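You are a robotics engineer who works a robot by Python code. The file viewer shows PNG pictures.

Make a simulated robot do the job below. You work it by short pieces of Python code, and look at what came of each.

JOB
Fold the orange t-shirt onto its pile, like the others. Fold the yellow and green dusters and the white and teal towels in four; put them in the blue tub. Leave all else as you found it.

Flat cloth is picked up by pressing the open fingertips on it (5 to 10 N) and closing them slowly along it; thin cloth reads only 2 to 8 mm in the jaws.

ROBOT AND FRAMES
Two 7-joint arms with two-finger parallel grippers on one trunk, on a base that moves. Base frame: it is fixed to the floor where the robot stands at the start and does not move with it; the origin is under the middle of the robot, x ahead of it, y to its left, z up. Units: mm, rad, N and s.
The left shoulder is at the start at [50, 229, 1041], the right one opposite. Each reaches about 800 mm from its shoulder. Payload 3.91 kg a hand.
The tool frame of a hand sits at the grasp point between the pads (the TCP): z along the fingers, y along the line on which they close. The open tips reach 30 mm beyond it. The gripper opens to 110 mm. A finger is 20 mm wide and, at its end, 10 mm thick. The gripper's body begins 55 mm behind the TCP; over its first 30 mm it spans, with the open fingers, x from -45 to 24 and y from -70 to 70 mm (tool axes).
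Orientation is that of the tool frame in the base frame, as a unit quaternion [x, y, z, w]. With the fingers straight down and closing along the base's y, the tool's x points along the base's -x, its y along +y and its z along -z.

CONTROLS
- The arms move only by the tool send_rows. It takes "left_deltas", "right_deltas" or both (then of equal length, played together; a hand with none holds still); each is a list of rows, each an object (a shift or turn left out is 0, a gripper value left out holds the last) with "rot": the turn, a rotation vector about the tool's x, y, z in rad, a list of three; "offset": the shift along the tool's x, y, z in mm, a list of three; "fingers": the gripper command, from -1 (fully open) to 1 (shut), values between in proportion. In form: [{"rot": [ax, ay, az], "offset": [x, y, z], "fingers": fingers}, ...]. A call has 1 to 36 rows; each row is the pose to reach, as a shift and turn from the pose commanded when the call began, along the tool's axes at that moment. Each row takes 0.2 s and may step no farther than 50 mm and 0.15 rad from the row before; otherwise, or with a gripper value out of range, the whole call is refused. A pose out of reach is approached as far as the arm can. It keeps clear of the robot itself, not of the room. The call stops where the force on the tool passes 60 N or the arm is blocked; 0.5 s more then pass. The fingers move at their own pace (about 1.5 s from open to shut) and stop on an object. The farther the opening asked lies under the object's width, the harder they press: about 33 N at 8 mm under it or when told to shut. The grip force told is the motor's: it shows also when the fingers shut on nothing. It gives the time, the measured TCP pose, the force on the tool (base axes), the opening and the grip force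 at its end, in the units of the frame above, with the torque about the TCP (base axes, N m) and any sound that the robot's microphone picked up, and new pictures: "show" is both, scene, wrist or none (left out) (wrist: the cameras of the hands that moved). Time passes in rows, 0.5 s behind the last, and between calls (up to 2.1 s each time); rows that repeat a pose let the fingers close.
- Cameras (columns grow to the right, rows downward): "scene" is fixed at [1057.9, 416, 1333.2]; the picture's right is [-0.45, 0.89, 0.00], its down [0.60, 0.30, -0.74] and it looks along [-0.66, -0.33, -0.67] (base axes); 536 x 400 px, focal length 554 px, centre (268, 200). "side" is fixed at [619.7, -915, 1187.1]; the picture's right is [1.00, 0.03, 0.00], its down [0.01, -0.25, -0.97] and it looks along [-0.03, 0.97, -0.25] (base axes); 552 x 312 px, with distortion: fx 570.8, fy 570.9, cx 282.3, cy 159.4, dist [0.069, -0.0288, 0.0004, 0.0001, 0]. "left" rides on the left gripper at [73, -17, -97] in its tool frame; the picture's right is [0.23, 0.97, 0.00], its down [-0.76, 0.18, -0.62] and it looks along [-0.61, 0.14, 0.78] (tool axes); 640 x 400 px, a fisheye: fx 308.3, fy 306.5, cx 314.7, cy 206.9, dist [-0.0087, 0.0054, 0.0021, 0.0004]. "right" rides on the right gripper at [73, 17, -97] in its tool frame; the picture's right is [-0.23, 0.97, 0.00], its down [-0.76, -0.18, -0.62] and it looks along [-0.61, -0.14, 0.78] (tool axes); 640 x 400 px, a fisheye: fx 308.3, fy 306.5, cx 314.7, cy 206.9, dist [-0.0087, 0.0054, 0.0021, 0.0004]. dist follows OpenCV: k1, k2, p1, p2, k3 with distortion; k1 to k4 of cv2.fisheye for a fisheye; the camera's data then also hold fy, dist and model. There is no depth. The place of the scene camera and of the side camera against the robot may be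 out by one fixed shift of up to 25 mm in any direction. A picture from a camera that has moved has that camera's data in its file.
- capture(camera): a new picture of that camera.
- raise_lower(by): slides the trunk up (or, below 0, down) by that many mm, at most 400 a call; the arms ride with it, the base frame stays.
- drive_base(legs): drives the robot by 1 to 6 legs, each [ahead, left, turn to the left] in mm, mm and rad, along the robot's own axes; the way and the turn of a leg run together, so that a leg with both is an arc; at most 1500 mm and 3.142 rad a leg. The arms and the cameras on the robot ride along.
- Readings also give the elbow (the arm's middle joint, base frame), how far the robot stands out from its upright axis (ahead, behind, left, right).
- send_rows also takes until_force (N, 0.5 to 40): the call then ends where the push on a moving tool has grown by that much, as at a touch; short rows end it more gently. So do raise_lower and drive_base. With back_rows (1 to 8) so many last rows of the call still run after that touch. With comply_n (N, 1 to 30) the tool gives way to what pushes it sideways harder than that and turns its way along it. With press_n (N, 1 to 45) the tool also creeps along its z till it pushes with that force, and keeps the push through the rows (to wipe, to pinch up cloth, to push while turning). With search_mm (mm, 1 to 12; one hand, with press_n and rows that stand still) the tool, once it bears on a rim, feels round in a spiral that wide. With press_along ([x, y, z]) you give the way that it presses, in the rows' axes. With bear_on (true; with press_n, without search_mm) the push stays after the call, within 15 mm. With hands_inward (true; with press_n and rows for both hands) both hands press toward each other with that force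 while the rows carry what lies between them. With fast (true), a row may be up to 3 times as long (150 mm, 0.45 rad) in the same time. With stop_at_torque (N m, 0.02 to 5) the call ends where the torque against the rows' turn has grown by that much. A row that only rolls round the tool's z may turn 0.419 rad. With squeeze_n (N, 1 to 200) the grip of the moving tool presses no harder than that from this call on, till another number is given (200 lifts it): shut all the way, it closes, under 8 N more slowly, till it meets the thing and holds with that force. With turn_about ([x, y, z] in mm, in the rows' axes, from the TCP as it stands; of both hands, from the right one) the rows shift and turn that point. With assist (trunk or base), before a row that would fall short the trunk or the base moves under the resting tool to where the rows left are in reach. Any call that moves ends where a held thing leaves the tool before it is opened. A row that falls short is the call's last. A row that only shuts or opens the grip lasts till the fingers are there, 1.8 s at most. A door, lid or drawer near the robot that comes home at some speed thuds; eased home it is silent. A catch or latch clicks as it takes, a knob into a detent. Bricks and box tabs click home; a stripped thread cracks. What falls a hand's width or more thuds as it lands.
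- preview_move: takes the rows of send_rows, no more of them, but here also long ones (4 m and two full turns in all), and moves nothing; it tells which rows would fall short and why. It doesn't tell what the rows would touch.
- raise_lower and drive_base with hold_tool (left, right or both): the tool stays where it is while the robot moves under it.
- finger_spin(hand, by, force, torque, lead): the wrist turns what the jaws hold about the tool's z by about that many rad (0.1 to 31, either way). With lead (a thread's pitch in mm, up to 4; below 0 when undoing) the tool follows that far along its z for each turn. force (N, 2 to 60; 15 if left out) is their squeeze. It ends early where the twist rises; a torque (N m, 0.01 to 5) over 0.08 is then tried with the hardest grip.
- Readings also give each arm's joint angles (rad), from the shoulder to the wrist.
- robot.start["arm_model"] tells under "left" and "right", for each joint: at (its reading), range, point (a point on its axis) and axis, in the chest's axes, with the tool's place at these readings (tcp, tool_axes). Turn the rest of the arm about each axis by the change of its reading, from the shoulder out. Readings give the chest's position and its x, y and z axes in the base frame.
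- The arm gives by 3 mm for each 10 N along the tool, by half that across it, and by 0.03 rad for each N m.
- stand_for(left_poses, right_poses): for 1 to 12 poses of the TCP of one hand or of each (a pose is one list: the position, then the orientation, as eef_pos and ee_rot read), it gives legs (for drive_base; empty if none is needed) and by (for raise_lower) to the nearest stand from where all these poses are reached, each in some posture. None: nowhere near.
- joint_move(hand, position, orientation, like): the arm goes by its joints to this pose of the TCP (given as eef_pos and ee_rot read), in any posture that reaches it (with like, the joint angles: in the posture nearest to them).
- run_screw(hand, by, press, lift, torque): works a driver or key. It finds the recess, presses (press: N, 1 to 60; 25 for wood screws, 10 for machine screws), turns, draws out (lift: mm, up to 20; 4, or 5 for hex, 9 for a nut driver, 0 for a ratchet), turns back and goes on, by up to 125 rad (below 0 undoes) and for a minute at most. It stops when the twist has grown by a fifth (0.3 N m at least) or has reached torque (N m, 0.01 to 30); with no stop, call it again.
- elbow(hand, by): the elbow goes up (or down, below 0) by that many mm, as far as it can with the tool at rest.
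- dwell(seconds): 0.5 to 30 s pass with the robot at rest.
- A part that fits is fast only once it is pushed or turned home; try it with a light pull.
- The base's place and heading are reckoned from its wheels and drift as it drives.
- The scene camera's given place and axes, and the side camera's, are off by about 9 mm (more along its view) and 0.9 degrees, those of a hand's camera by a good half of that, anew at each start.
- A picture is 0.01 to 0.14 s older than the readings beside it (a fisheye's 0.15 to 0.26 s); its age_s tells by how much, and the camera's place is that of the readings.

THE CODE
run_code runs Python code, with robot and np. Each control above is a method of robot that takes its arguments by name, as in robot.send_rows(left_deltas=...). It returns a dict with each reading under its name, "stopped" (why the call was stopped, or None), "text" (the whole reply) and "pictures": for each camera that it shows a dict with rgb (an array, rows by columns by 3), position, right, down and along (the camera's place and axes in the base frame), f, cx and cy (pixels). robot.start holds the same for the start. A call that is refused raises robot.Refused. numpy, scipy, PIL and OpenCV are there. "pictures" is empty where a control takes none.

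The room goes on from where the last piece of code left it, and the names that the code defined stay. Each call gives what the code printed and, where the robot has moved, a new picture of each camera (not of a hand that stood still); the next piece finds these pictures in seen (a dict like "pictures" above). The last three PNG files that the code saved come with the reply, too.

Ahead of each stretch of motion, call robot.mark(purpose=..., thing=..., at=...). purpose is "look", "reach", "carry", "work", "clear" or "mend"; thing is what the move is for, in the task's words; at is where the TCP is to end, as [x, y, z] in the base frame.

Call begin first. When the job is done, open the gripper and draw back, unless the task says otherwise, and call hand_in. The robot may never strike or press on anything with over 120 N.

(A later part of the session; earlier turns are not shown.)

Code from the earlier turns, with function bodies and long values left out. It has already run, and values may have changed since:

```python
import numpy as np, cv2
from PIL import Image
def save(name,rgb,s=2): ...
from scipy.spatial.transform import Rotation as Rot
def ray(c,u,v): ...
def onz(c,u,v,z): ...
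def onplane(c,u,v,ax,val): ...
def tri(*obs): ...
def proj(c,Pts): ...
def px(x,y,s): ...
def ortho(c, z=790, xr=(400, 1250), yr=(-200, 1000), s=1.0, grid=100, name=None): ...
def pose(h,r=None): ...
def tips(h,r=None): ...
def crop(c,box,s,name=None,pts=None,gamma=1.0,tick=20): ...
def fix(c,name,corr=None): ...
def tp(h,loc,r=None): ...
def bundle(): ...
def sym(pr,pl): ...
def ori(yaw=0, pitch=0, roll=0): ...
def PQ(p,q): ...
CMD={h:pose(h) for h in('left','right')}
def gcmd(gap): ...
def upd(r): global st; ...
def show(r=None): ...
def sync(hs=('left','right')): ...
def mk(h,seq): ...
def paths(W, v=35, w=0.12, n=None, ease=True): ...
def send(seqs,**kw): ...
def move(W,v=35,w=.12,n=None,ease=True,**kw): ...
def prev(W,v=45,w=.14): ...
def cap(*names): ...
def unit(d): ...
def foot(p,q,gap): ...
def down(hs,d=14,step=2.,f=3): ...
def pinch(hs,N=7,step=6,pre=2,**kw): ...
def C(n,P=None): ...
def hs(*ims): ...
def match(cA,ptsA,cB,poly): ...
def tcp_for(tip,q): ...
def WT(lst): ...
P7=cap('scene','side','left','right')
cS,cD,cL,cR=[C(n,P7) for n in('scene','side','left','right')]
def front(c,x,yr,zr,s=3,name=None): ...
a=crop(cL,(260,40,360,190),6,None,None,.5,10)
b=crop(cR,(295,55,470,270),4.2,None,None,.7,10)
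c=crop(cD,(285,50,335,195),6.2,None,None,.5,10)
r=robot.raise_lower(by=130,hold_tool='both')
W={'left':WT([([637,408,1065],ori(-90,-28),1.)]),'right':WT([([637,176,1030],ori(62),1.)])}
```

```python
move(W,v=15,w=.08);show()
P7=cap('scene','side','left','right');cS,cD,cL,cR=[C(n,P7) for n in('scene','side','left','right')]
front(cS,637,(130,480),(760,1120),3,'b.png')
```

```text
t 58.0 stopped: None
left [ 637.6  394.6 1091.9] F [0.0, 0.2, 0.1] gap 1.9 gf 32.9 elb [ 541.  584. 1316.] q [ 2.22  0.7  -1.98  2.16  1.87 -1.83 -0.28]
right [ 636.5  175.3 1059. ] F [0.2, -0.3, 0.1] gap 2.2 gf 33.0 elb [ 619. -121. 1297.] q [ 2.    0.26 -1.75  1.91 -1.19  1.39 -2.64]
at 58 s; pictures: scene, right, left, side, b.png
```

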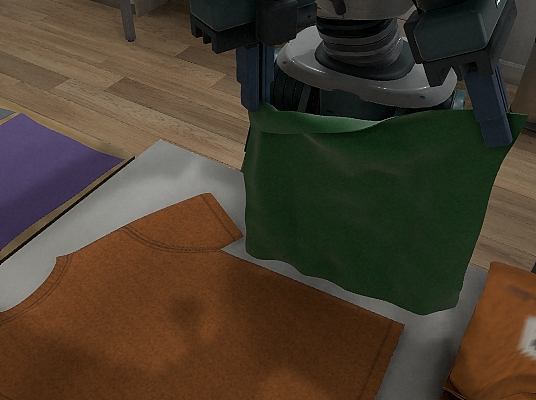

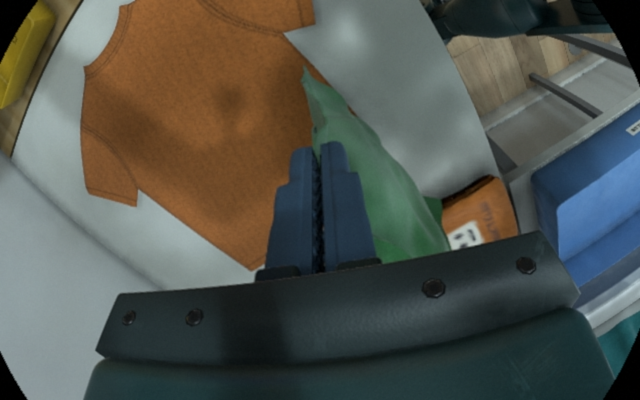

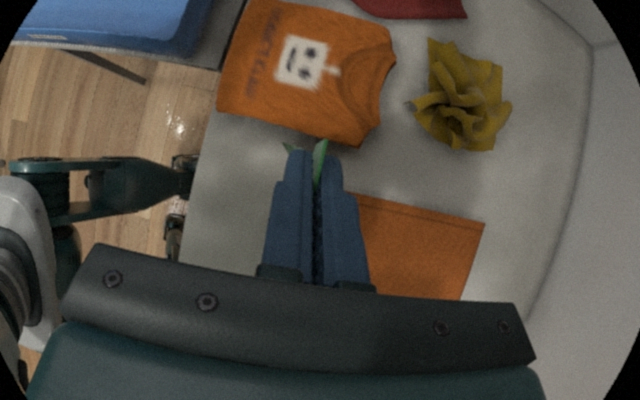

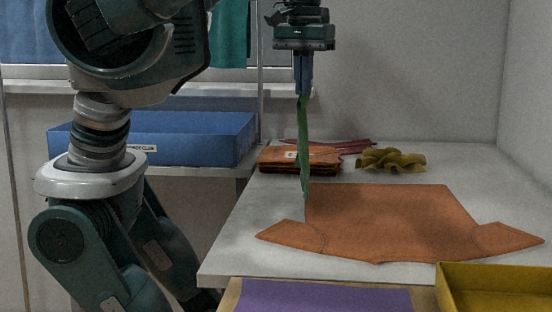

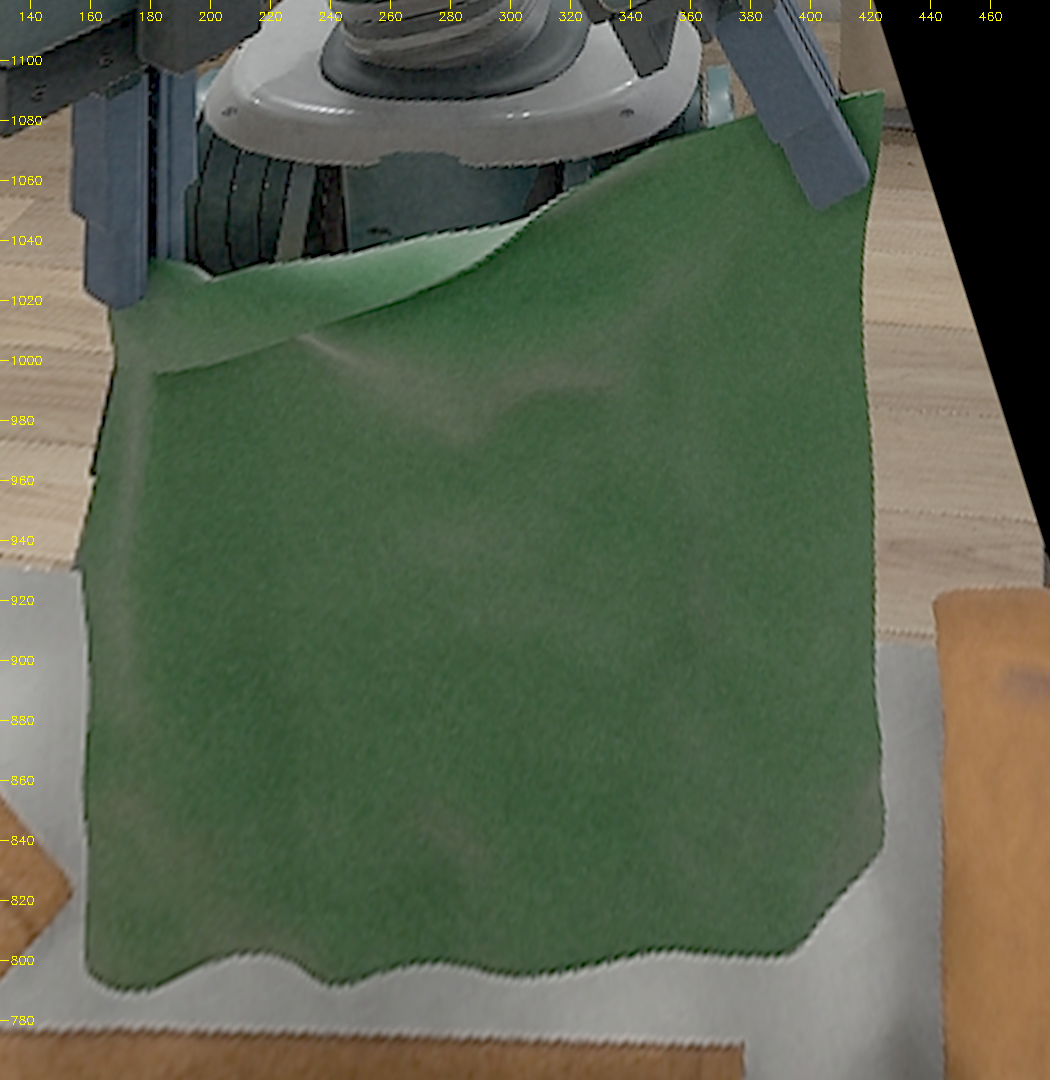

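```python
def tiltx(q,deg): return Rot.from_euler('y',-deg,degrees=True)*q   # fingers lean toward +x
qL0=ori(-90,-28);qR0=ori(66)
W={'left':WT([([628,408,1042],qL0,1.),([565,408,977],tiltx(qL0,-10),1.),([498,408,910],tiltx(qL0,-20),1.)]),
   'right':WT([([628,176,1007],ori(63),1.),([565,176,942],tiltx(qR0,-8),1.),([498,176,875],tiltx(qR0,-15),1.)])}
prev(W)
```

```text
6 rows: every row is in reach
at 59 s; pictures: scene, side
```

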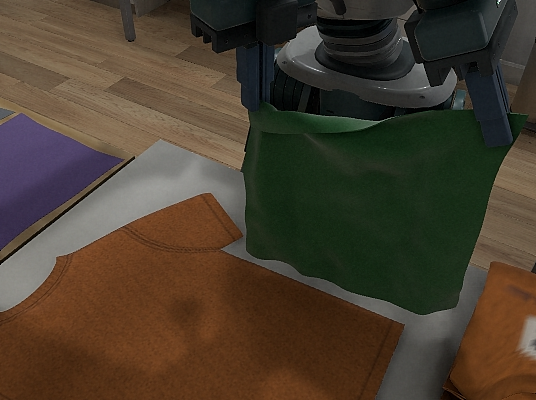

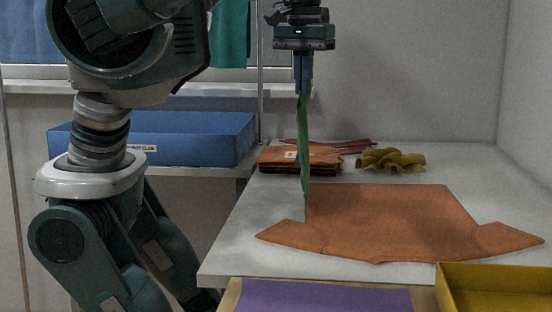

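```python
W={'left':WT([([660,408,1058],qL0,1.),([622,408,1036],qL0,1.),([562,408,978],tiltx(qL0,-10),1.),([498,408,912],tiltx(qL0,-20),1.)]),
   'right':WT([([660,176,1023],ori(62),1.),([622,176,1001],ori(63),1.),([562,176,943],tiltx(qR0,-8),1.),([498,176,877],tiltx(qR0,-15),1.)])}
robot.mark(purpose='work',thing='green duster',at=[508,394,937])
move(W,v=16,w=.08);show()
P7=cap('scene','side','left','right');cS,cD,cL,cR=[C(n,P7) for n in('scene','side','left','right')]
ortho(cS,z=785,name='a.png',yr=(100,480),xr=(430,700),s=3.5,grid=20);
```

```text
t 62.5 stopped: None
left [507.2 395.  937.8] F [-0.3, 0.6, 0.2] gap 1.9 gf 33.3 elb [ 588.  573. 1233.] q [ 1.85  0.65 -2.19  2.42  1.76 -1.57 -0.01]
right [504.9 175.6 905.5] F [0.5, -0.4, 0.2] gap 2.2 gf 32.8 elb [ 649.  -85. 1204.] q [ 1.7   0.14 -1.97  2.13 -1.4   1.09 -2.41]
at 62 s; pictures: scene, right, left, side, a.png
```

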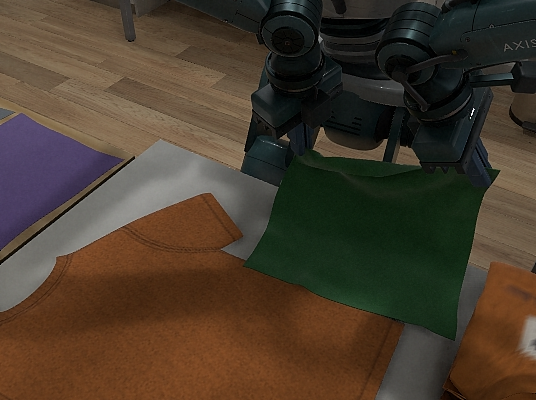

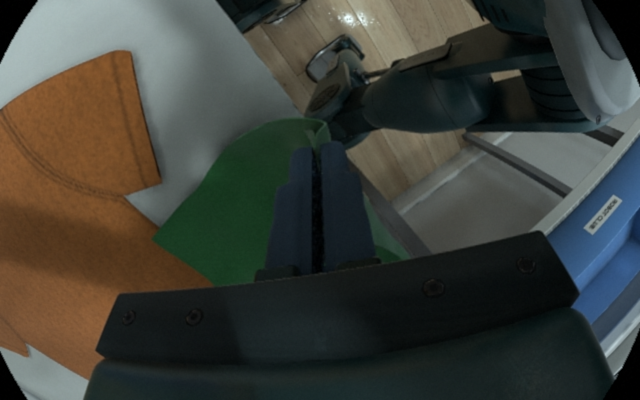

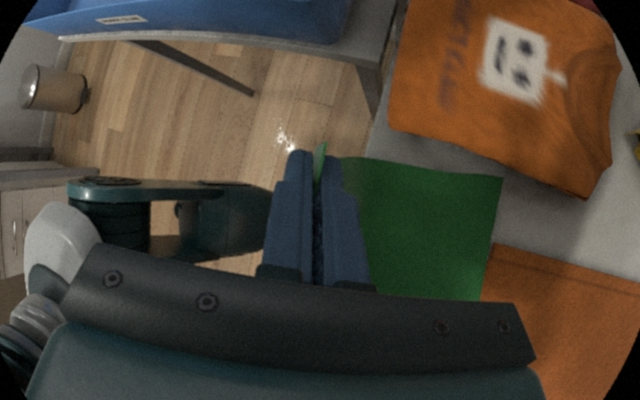

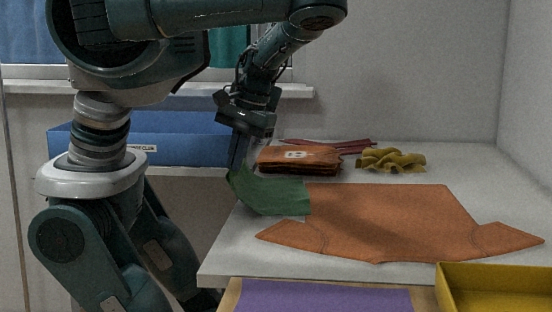

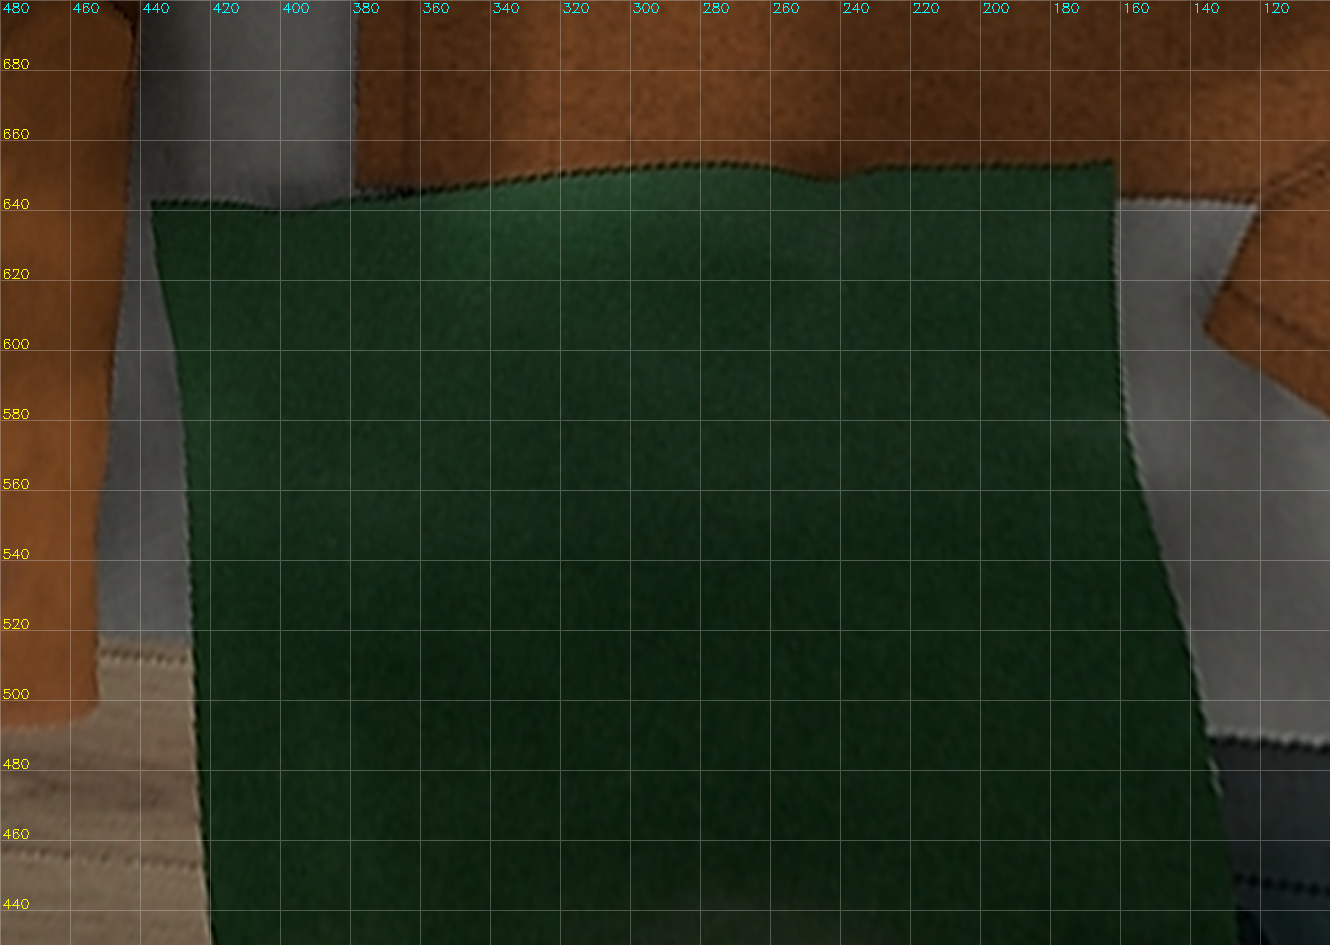

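```python
W={'left':WT([([482,409,904],tiltx(qL0,-20),1.)]),'right':WT([([468,178,864],tiltx(qR0,-18),1.)])}
move(W,v=12,w=.08);show()
P7=cap('scene','side','left','right');cS,cD,cL,cR=[C(n,P7) for n in('scene','side','left','right')]
ortho(cS,z=785,name='a.png',yr=(100,480),xr=(500,700),s=3.5,grid=20);crop(cD,(190,130,340,240),7,'b.png',None,.6,10);
```

```text
t 63.6 stopped: None
left [491.5 396.1 929. ] F [-0.1, 0.1, 0.0] gap 1.9 gf 33.0 elb [ 592.  570. 1225.] q [ 1.82  0.64 -2.21  2.45  1.73 -1.55  0.04]
right [476.2 177.4 891.9] F [0.4, -0.3, 0.0] gap 2.2 gf 33.0 elb [ 651.  -75. 1188.] q [ 1.64  0.11 -1.99  2.16 -1.43  1.06 -2.35]
at 64 s; pictures: scene, right, left, side, a.png, b.png
```

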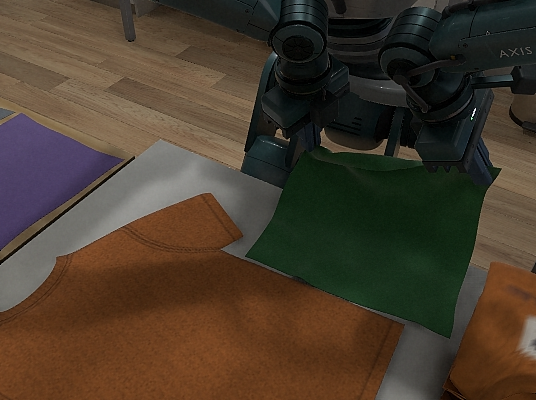

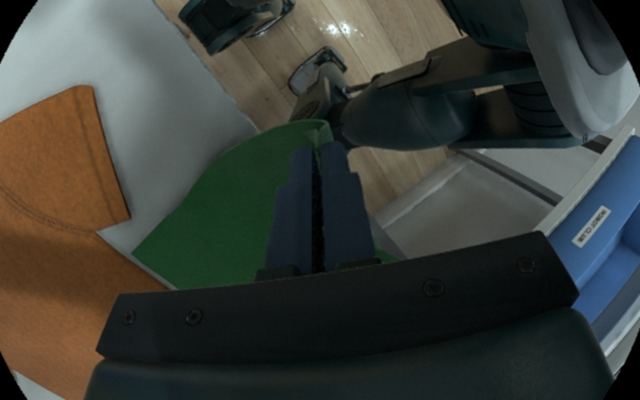

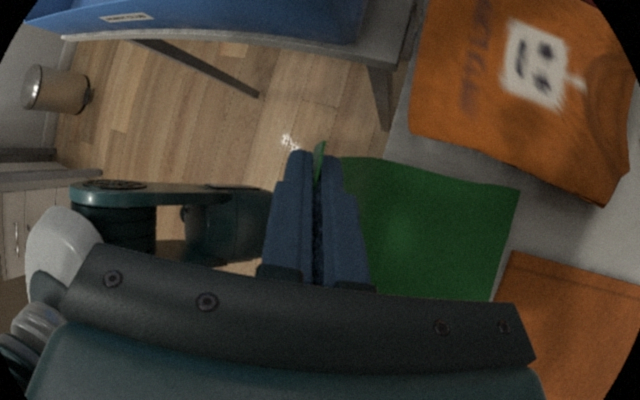

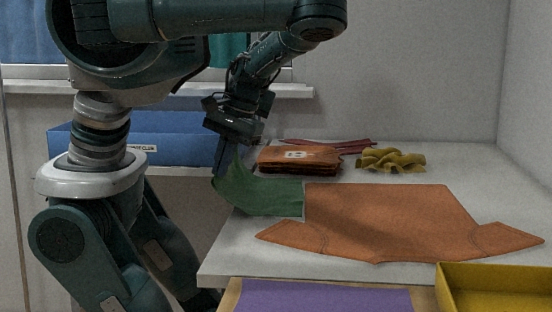

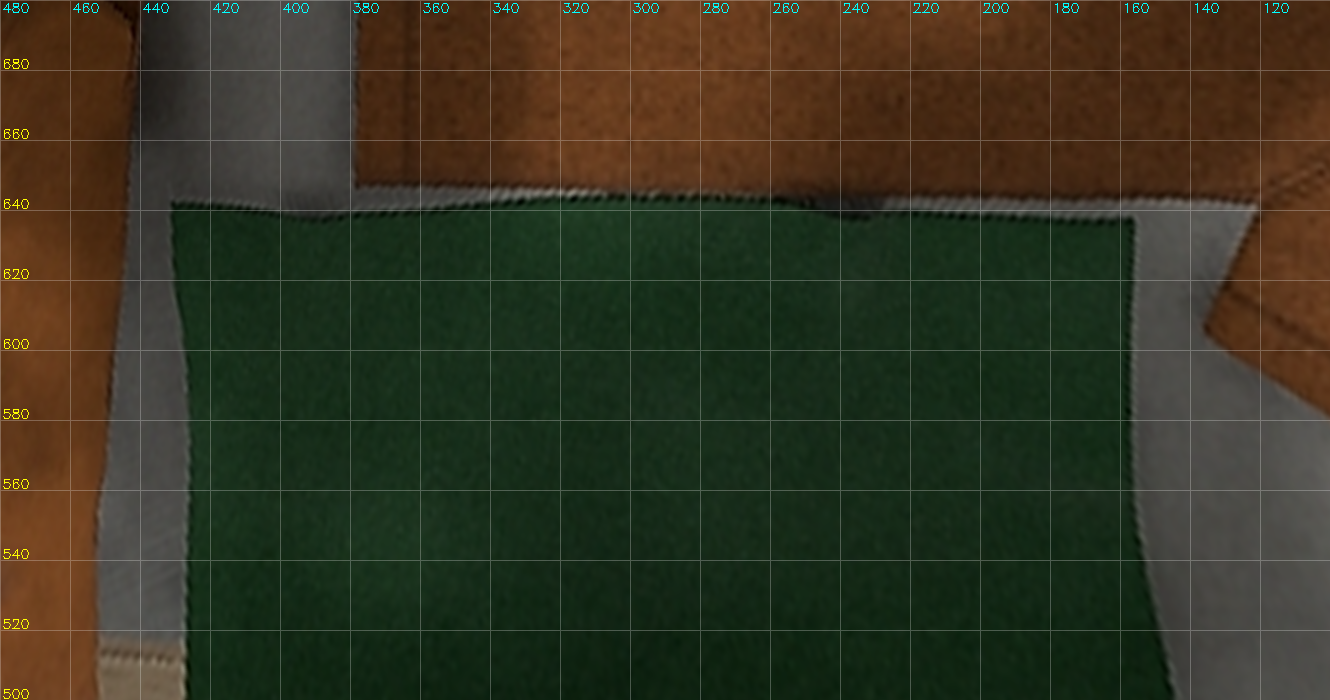

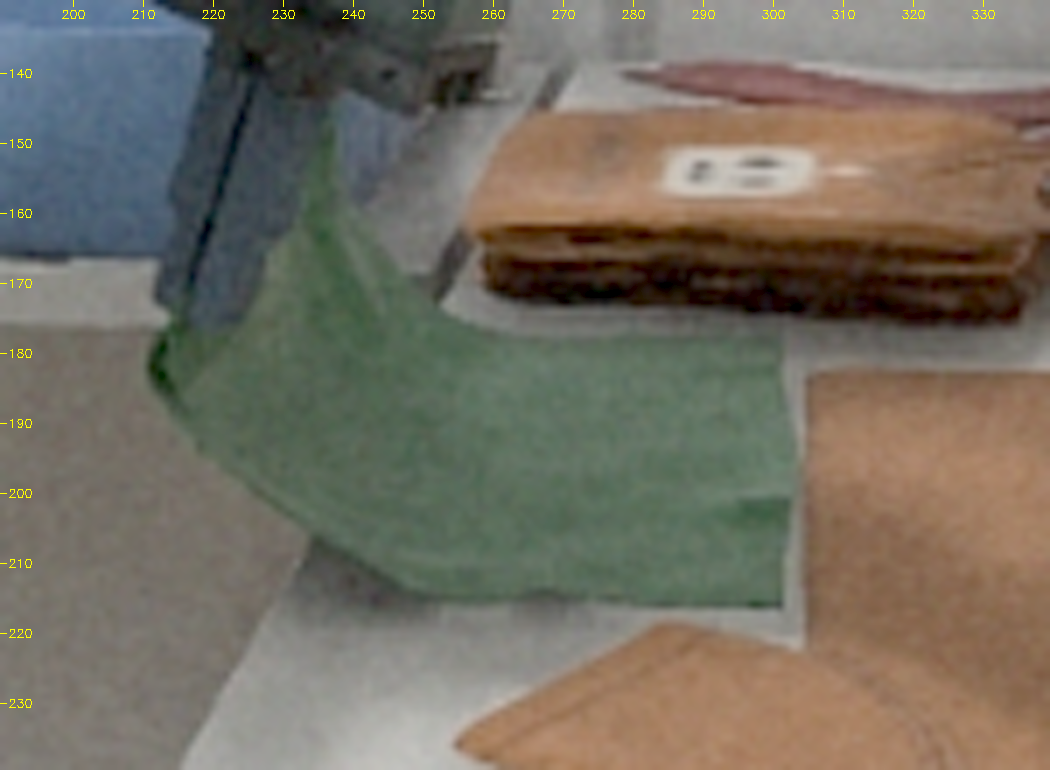

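```python
W={'left':WT([([505,410,898],tiltx(qL0,-20),1.),([560,411,865],tiltx(qL0,-25),1.),([603,411,818],tiltx(qL0,-30),1.)]),
   'right':WT([([497,177,858],tiltx(qR0,-10),1.),([545,176,843],tiltx(qR0,8),1.),([584,175,822],tiltx(qR0,24),1.)])}
prev(W)
robot.mark(purpose='work',thing='green duster',at=[620,398,835])
move(W,v=14,w=.08);show()
P7=cap('scene','side','left','right');cS,cD,cL,cR=[C(n,P7) for n in('scene','side','left','right')]
crop(cS,(220,170,500,360),5,'a.png',None,.5);crop(cD,(210,150,340,240),8,'b.png',None,.6,10);
```

```text
7 rows: every row is in reach
t 66.5 stopped: None
left [616.8 398.4 841.3] F [-0.4, 0.2, 0.3] gap 1.9 gf 33.3 elb [ 618.  534. 1168.] q [ 1.59  0.51 -2.23  1.78  1.74 -1.57 -0.51]
right [571.  174.7 848.7] F [0.4, 0.0, 0.2] gap 2.2 gf 32.8 elb [ 644.   -6. 1210.] q [ 1.73 -0.12 -2.25  2.17 -2.19  1.23 -1.79]
at 67 s; pictures: scene, right, left, side, a.png, b.png
```

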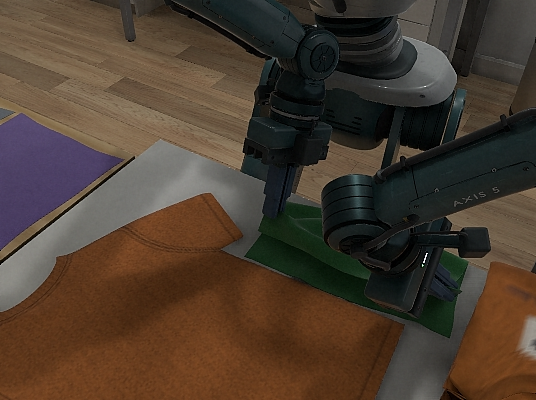

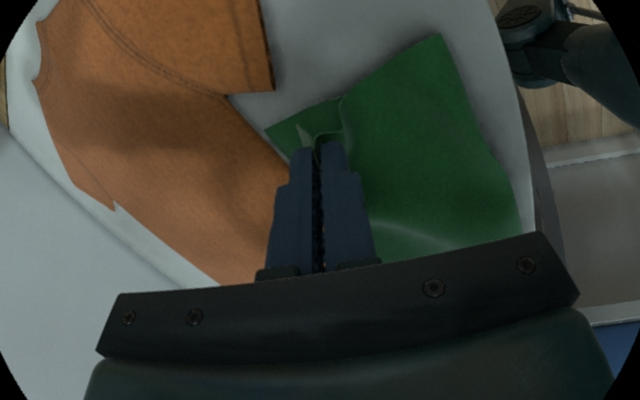

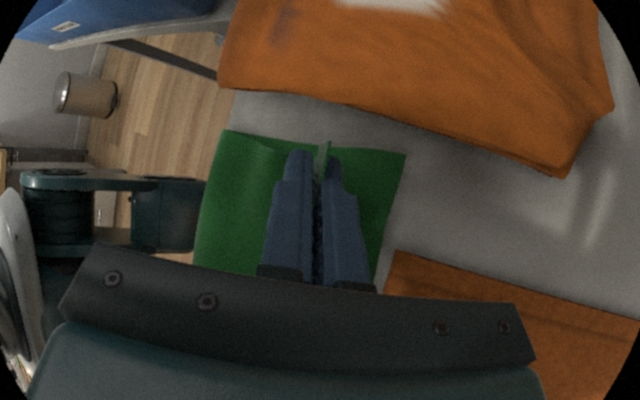

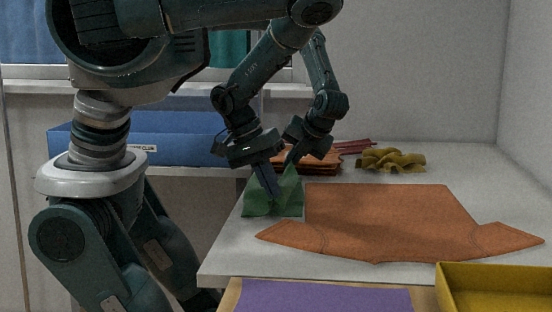

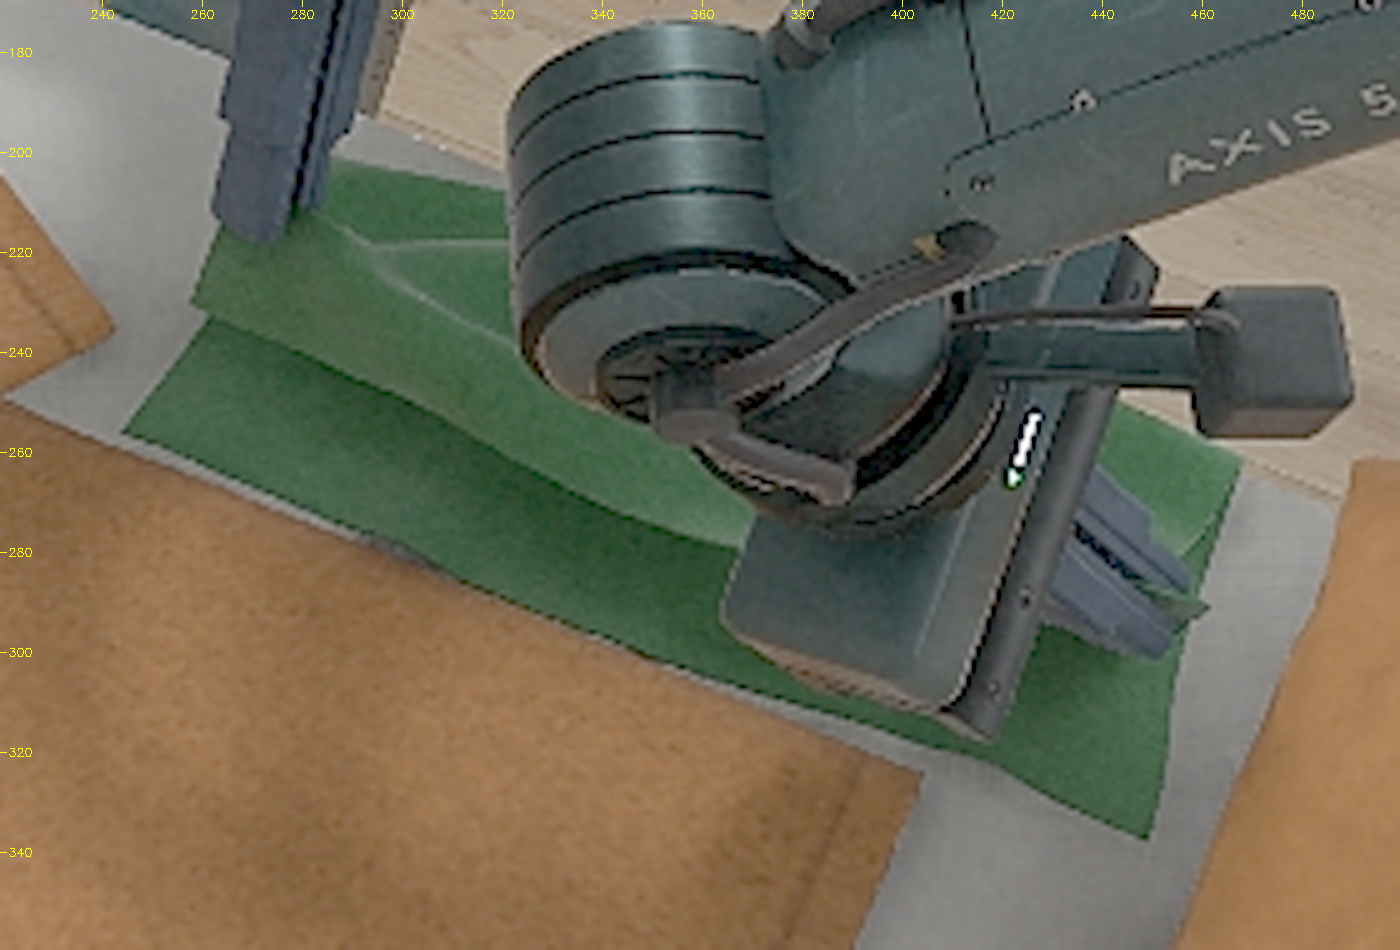

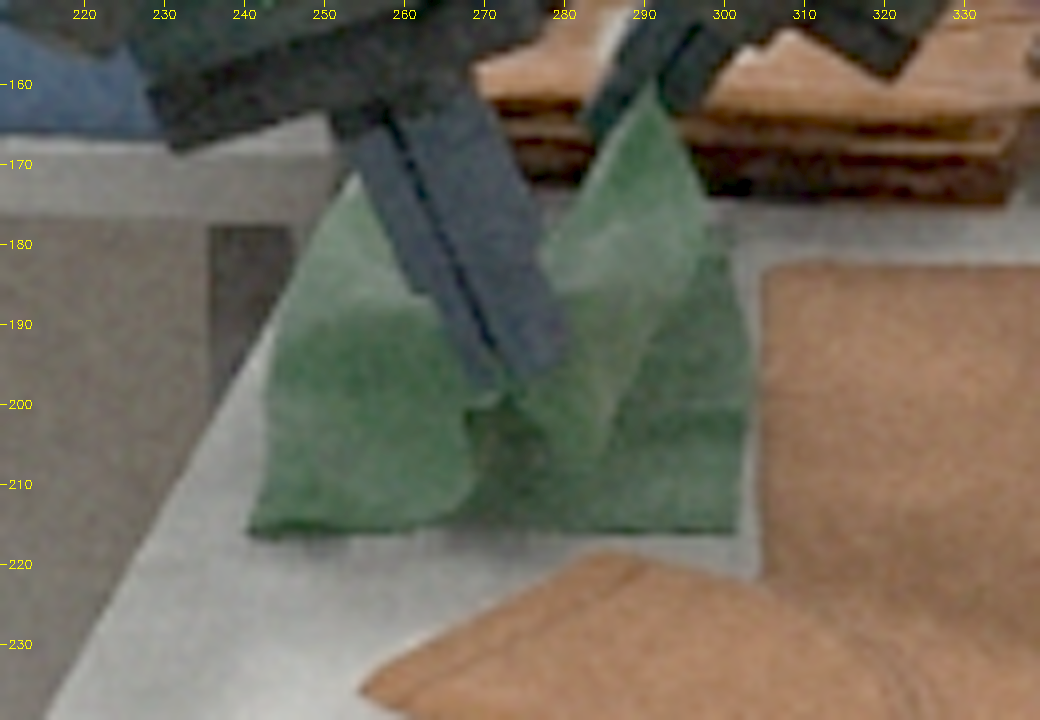

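```python
W={'left':WT([([545,411,850],tiltx(qL0,-25),1.),([462,410,852],tiltx(qL0,-22),1.),([462,410,826],tiltx(qL0,-22),1.),([530,411,822],tiltx(qL0,-26),1.),([598,411,808],tiltx(qL0,-30),1.)]),
   'right':WT([([530,176,835],tiltx(qR0,10),1.),([458,176,832],tiltx(qR0,-8),1.),([462,176,814],tiltx(qR0,-4),1.),([520,176,818],tiltx(qR0,14),1.),([572,175,816],tiltx(qR0,26),1.)])}
prev(W)
```

```text
10 rows: every row is in reach
at 67 s; pictures: scene, side
```

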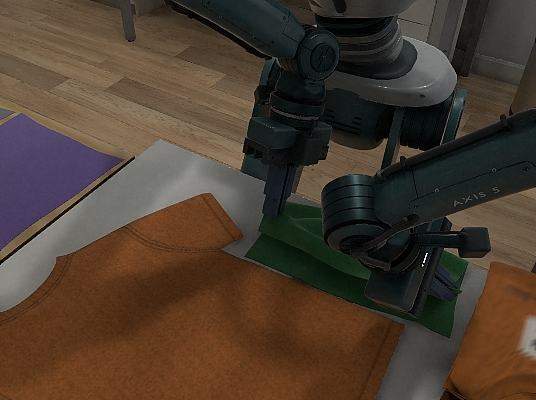

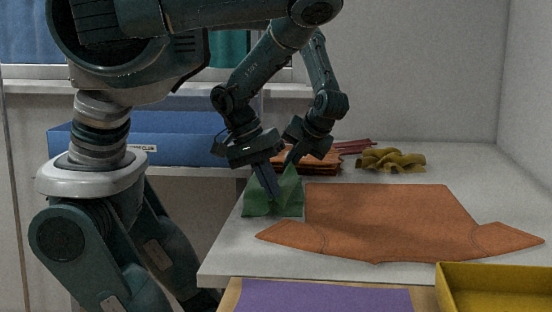

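```python
W['left'][2]=WT([([460,410,834],tiltx(qL0,-22),1.)])[0]
robot.mark(purpose='mend',thing='green duster',at=[612,398,831])
move(W,v=16,w=.08);show()
P7=cap('scene','side','left','right');cS,cD,cL,cR=[C(n,P7) for n in('scene','side','left','right')]
ortho(cS,z=787,name='a.png',yr=(100,480),xr=(470,700),s=3.5,grid=20);crop(cD,(210,150,340,240),8,'b.png',None,.6,10);
```

```text
t 71.2 stopped: None
left [611.8 397.4 832.1] F [-0.1, 0.1, -0.4] gap 1.9 gf 32.8 elb [ 611.  544. 1143.] q [ 1.5   0.54 -2.14  1.77  1.67 -1.64 -0.48]
right [558.4 174.6 842.6] F [0.3, -0.1, 0.3] gap 2.2 gf 33.6 elb [6.45e+02 1.00e+00 1.19e+03] q [ 1.67 -0.15 -2.24  2.19 -2.23  1.33 -1.74]
at 71 s; pictures: scene, right, left, side, a.png, b.png
```

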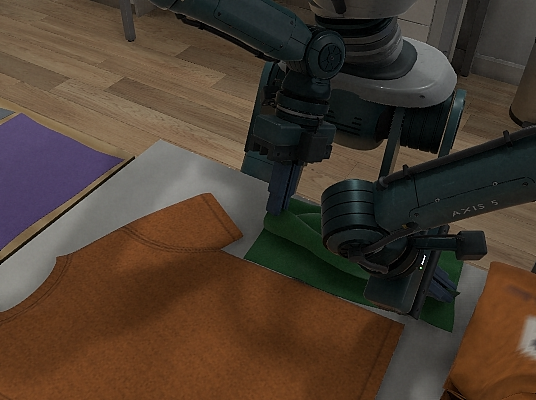

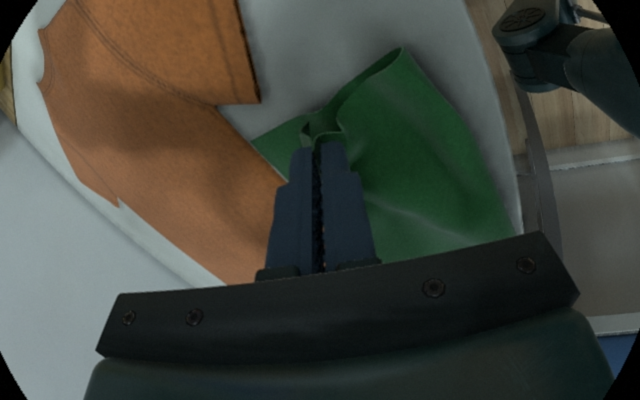

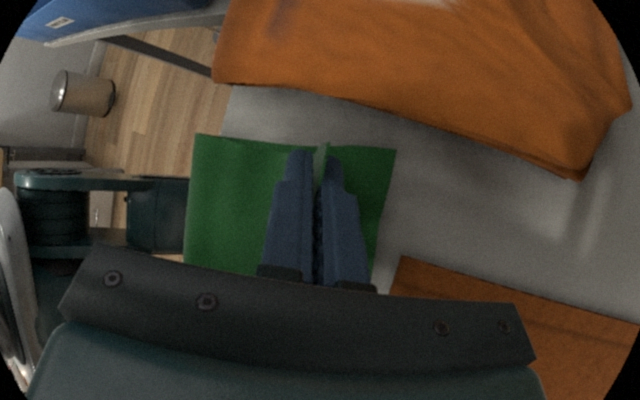

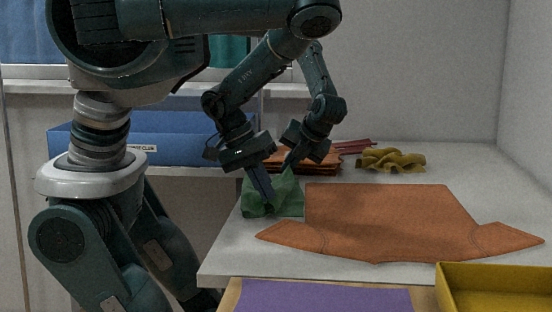

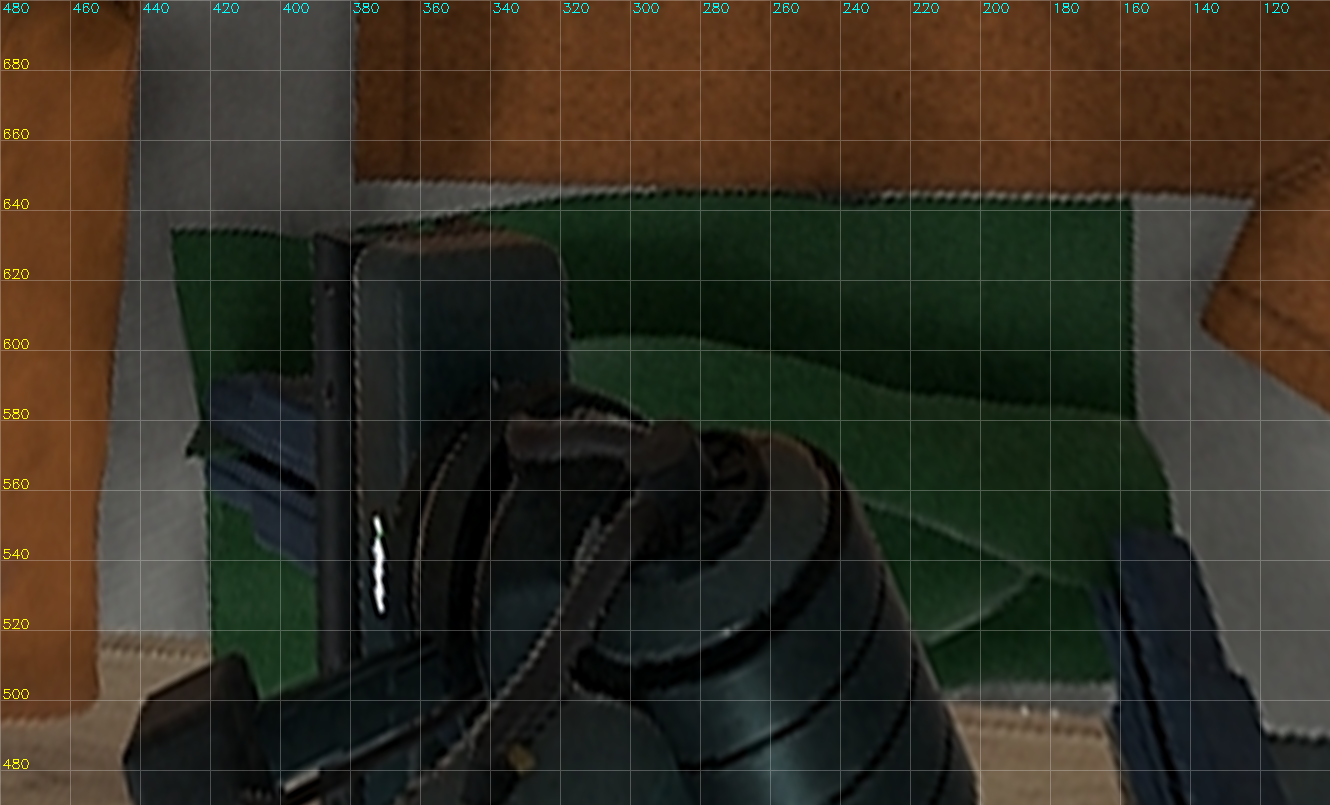

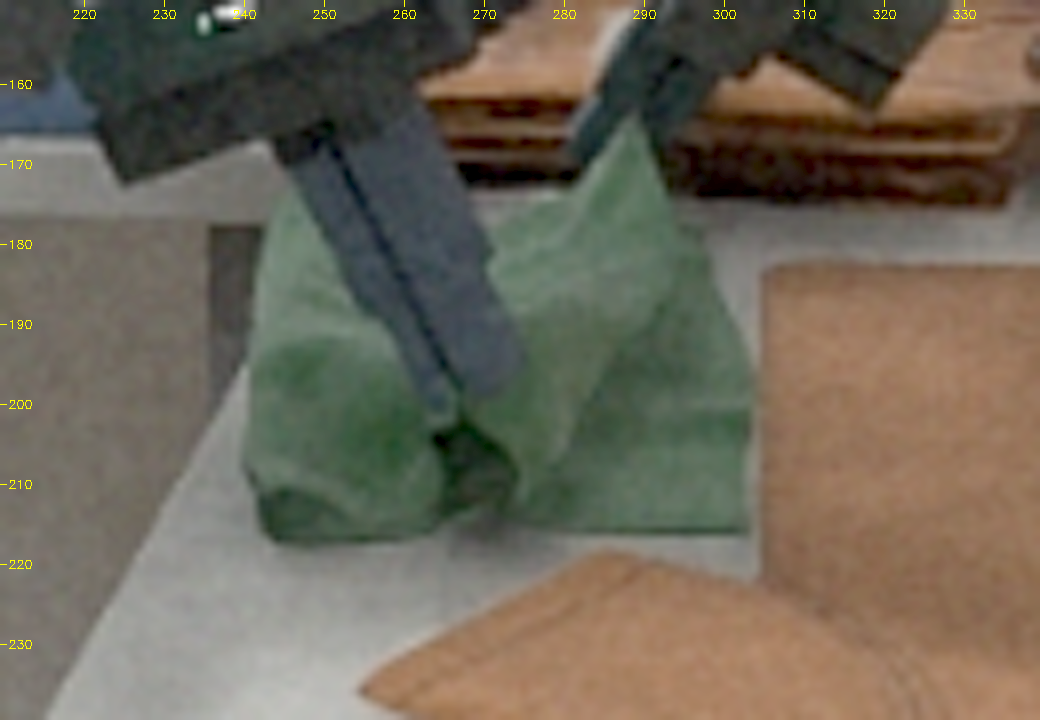

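```python
W={'left':WT([([602,412,806],tiltx(qL0,-32),1.),([606,413,797],tiltx(qL0,-33),1.)]),
   'right':WT([([596,175,828],tiltx(qR0,42),1.),([590,175,802],tiltx(qR0,42),1.)])}
prev(W)
robot.mark(purpose='work',thing='green duster',at=[570,175,824])
move(W,v=8,w=.07);show()
P7=cap('scene','side','left','right');cS,cD,cL,cR=[C(n,P7) for n in('scene','side','left','right')]
ortho(cS,z=787,name='a.png',yr=(100,480),xr=(470,700),s=3.5,grid=20);crop(cD,(210,150,340,240),8,'b.png',None,.6,10);
```

```text
4 rows: every row is in reach
t 73.7 stopped: None
left [620.6 399.8 819.6] F [-0.2, 0.4, 0.3] gap 1.9 gf 32.6 elb [ 614.  536. 1133.] q [ 1.47  0.52 -2.14  1.67  1.7  -1.64 -0.56]
right [569.2 174.6 823.6] F [0.5, -0.1, 0.5] gap 2.2 gf 33.1 elb [ 637.   25. 1138.] q [ 1.5  -0.23 -2.35  2.13 -2.48  1.63 -1.63]
at 74 s; pictures: scene, right, left, side, a.png, b.png
```

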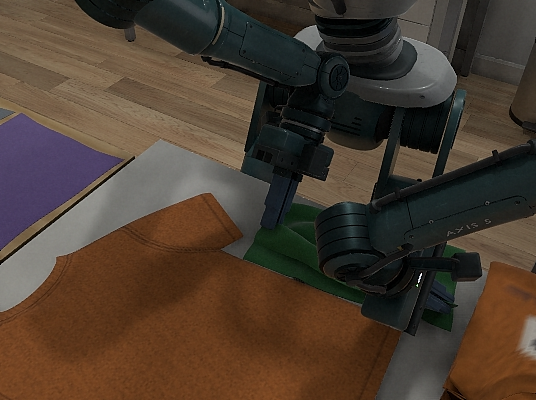

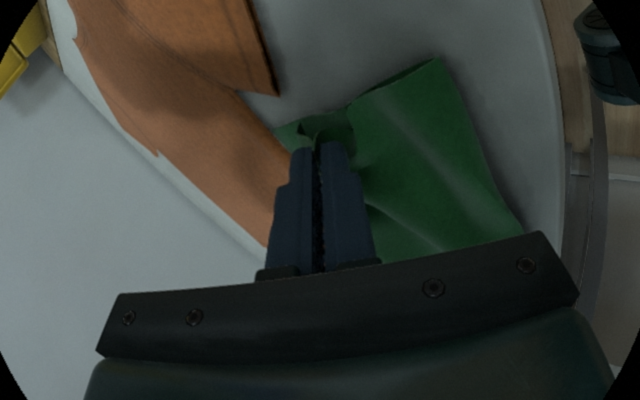

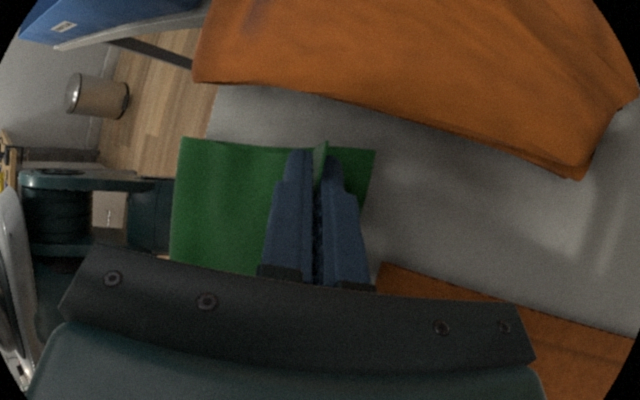

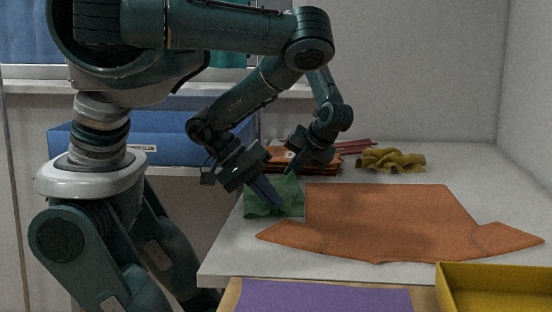

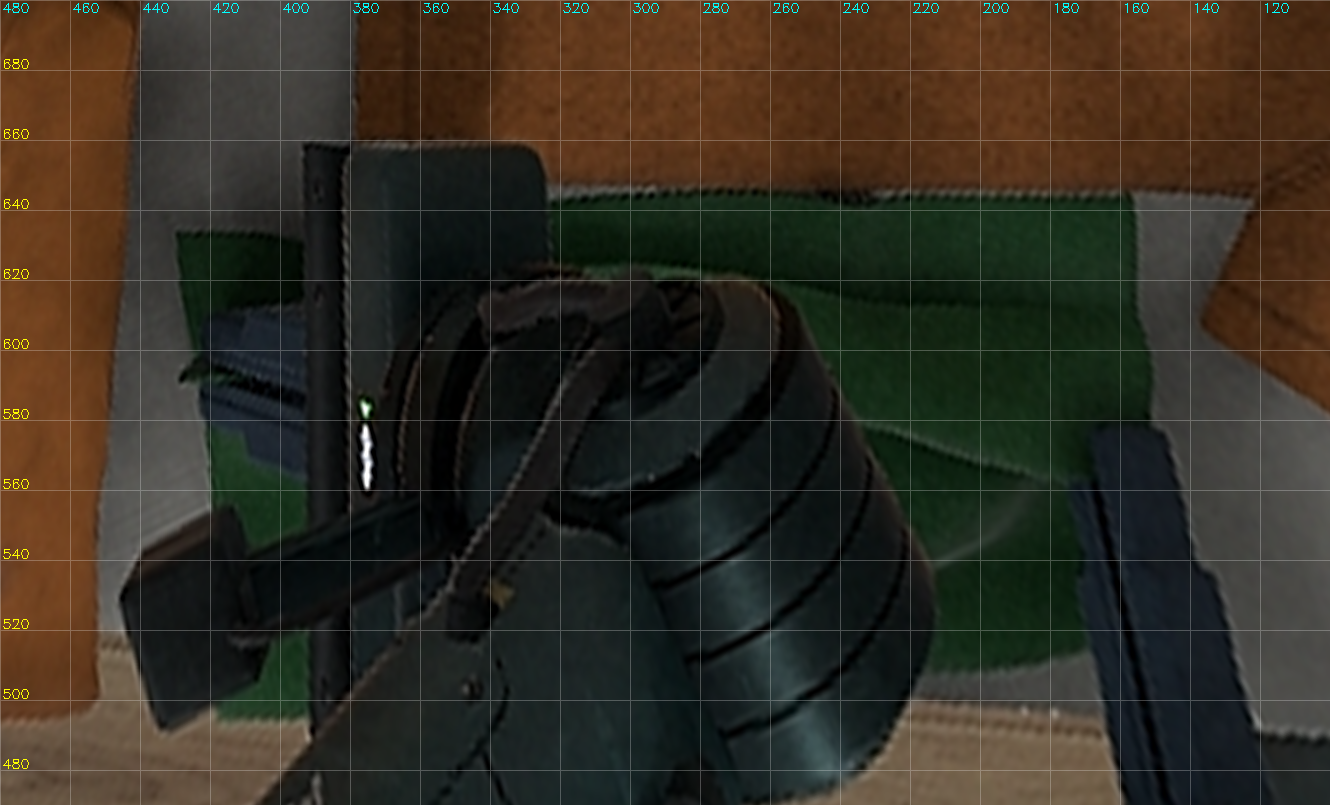

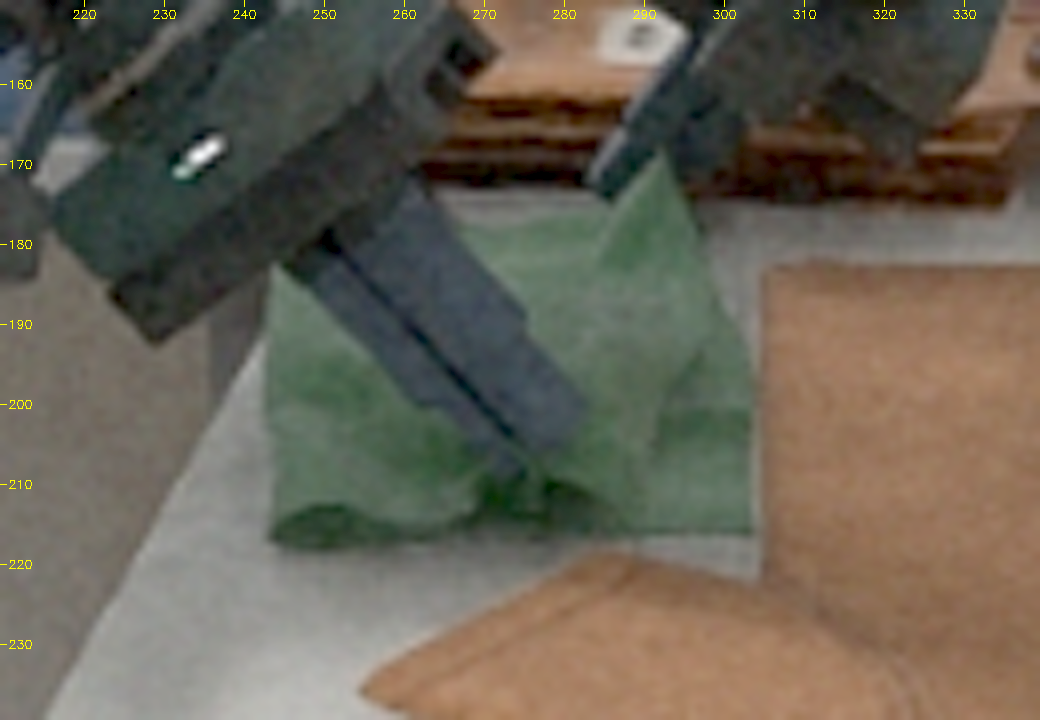

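```python
pl,ql=CMD['left'];pr,qr=CMD['right']
robot.mark(purpose='clear',thing='green duster',at=[665,350,900])
send({'left':[(pl,ql,gcmd(16)),(pl+[2,0,2],ql,gcmd(16))],'right':[(pr,qr,gcmd(24)),(pr+[0,0,3],qr,gcmd(24))]})
W={'left':[(pl+[28,-10,28],ql,gcmd(18)),([660,375,890],ori(-45,-5),gcmd(34)),([650,350,905],ori(0,15),gcmd(34))],
   'right':[(pr+[-12,0,32],qr,gcmd(26)),([565,115,895],tiltx(ori(35),22),gcmd(36)),([560,60,905],ori(0,15),gcmd(36))]}
move(W,v=25,w=.13);show()
P8=cap('scene','side','left','right');cS,cD,cL,cR=[C(n,P8) for n in('scene','side','left','right')]
ortho(cS,z=786,name='a.png',yr=(-100,480),xr=(460,900),s=2.5,grid=20);crop(cD,(210,150,340,240),8,'b.png',None,.6,10);
```

```text
!! short left [ -1.1  40.  -57.7]
!! short right [  3.9 114.4 -66.5]
t 75.8 stopped: None
left [648.9 390.  847.3] F [-0.7, 0.2, 0.5] gap 18.9 gf 0.0 elb [ 620.  526. 1146.] q [ 1.51  0.48 -2.1   1.61  1.75 -1.72 -0.62]
right [563.9 174.4 838.5] F [0.4, -0.1, 0.3] gap 24.3 gf 0.1 elb [ 638.   25. 1146.] q [ 1.52 -0.23 -2.32  2.17 -2.45  1.66 -1.63]
at 76 s; pictures: scene, right, left, side, a.png, b.png
```

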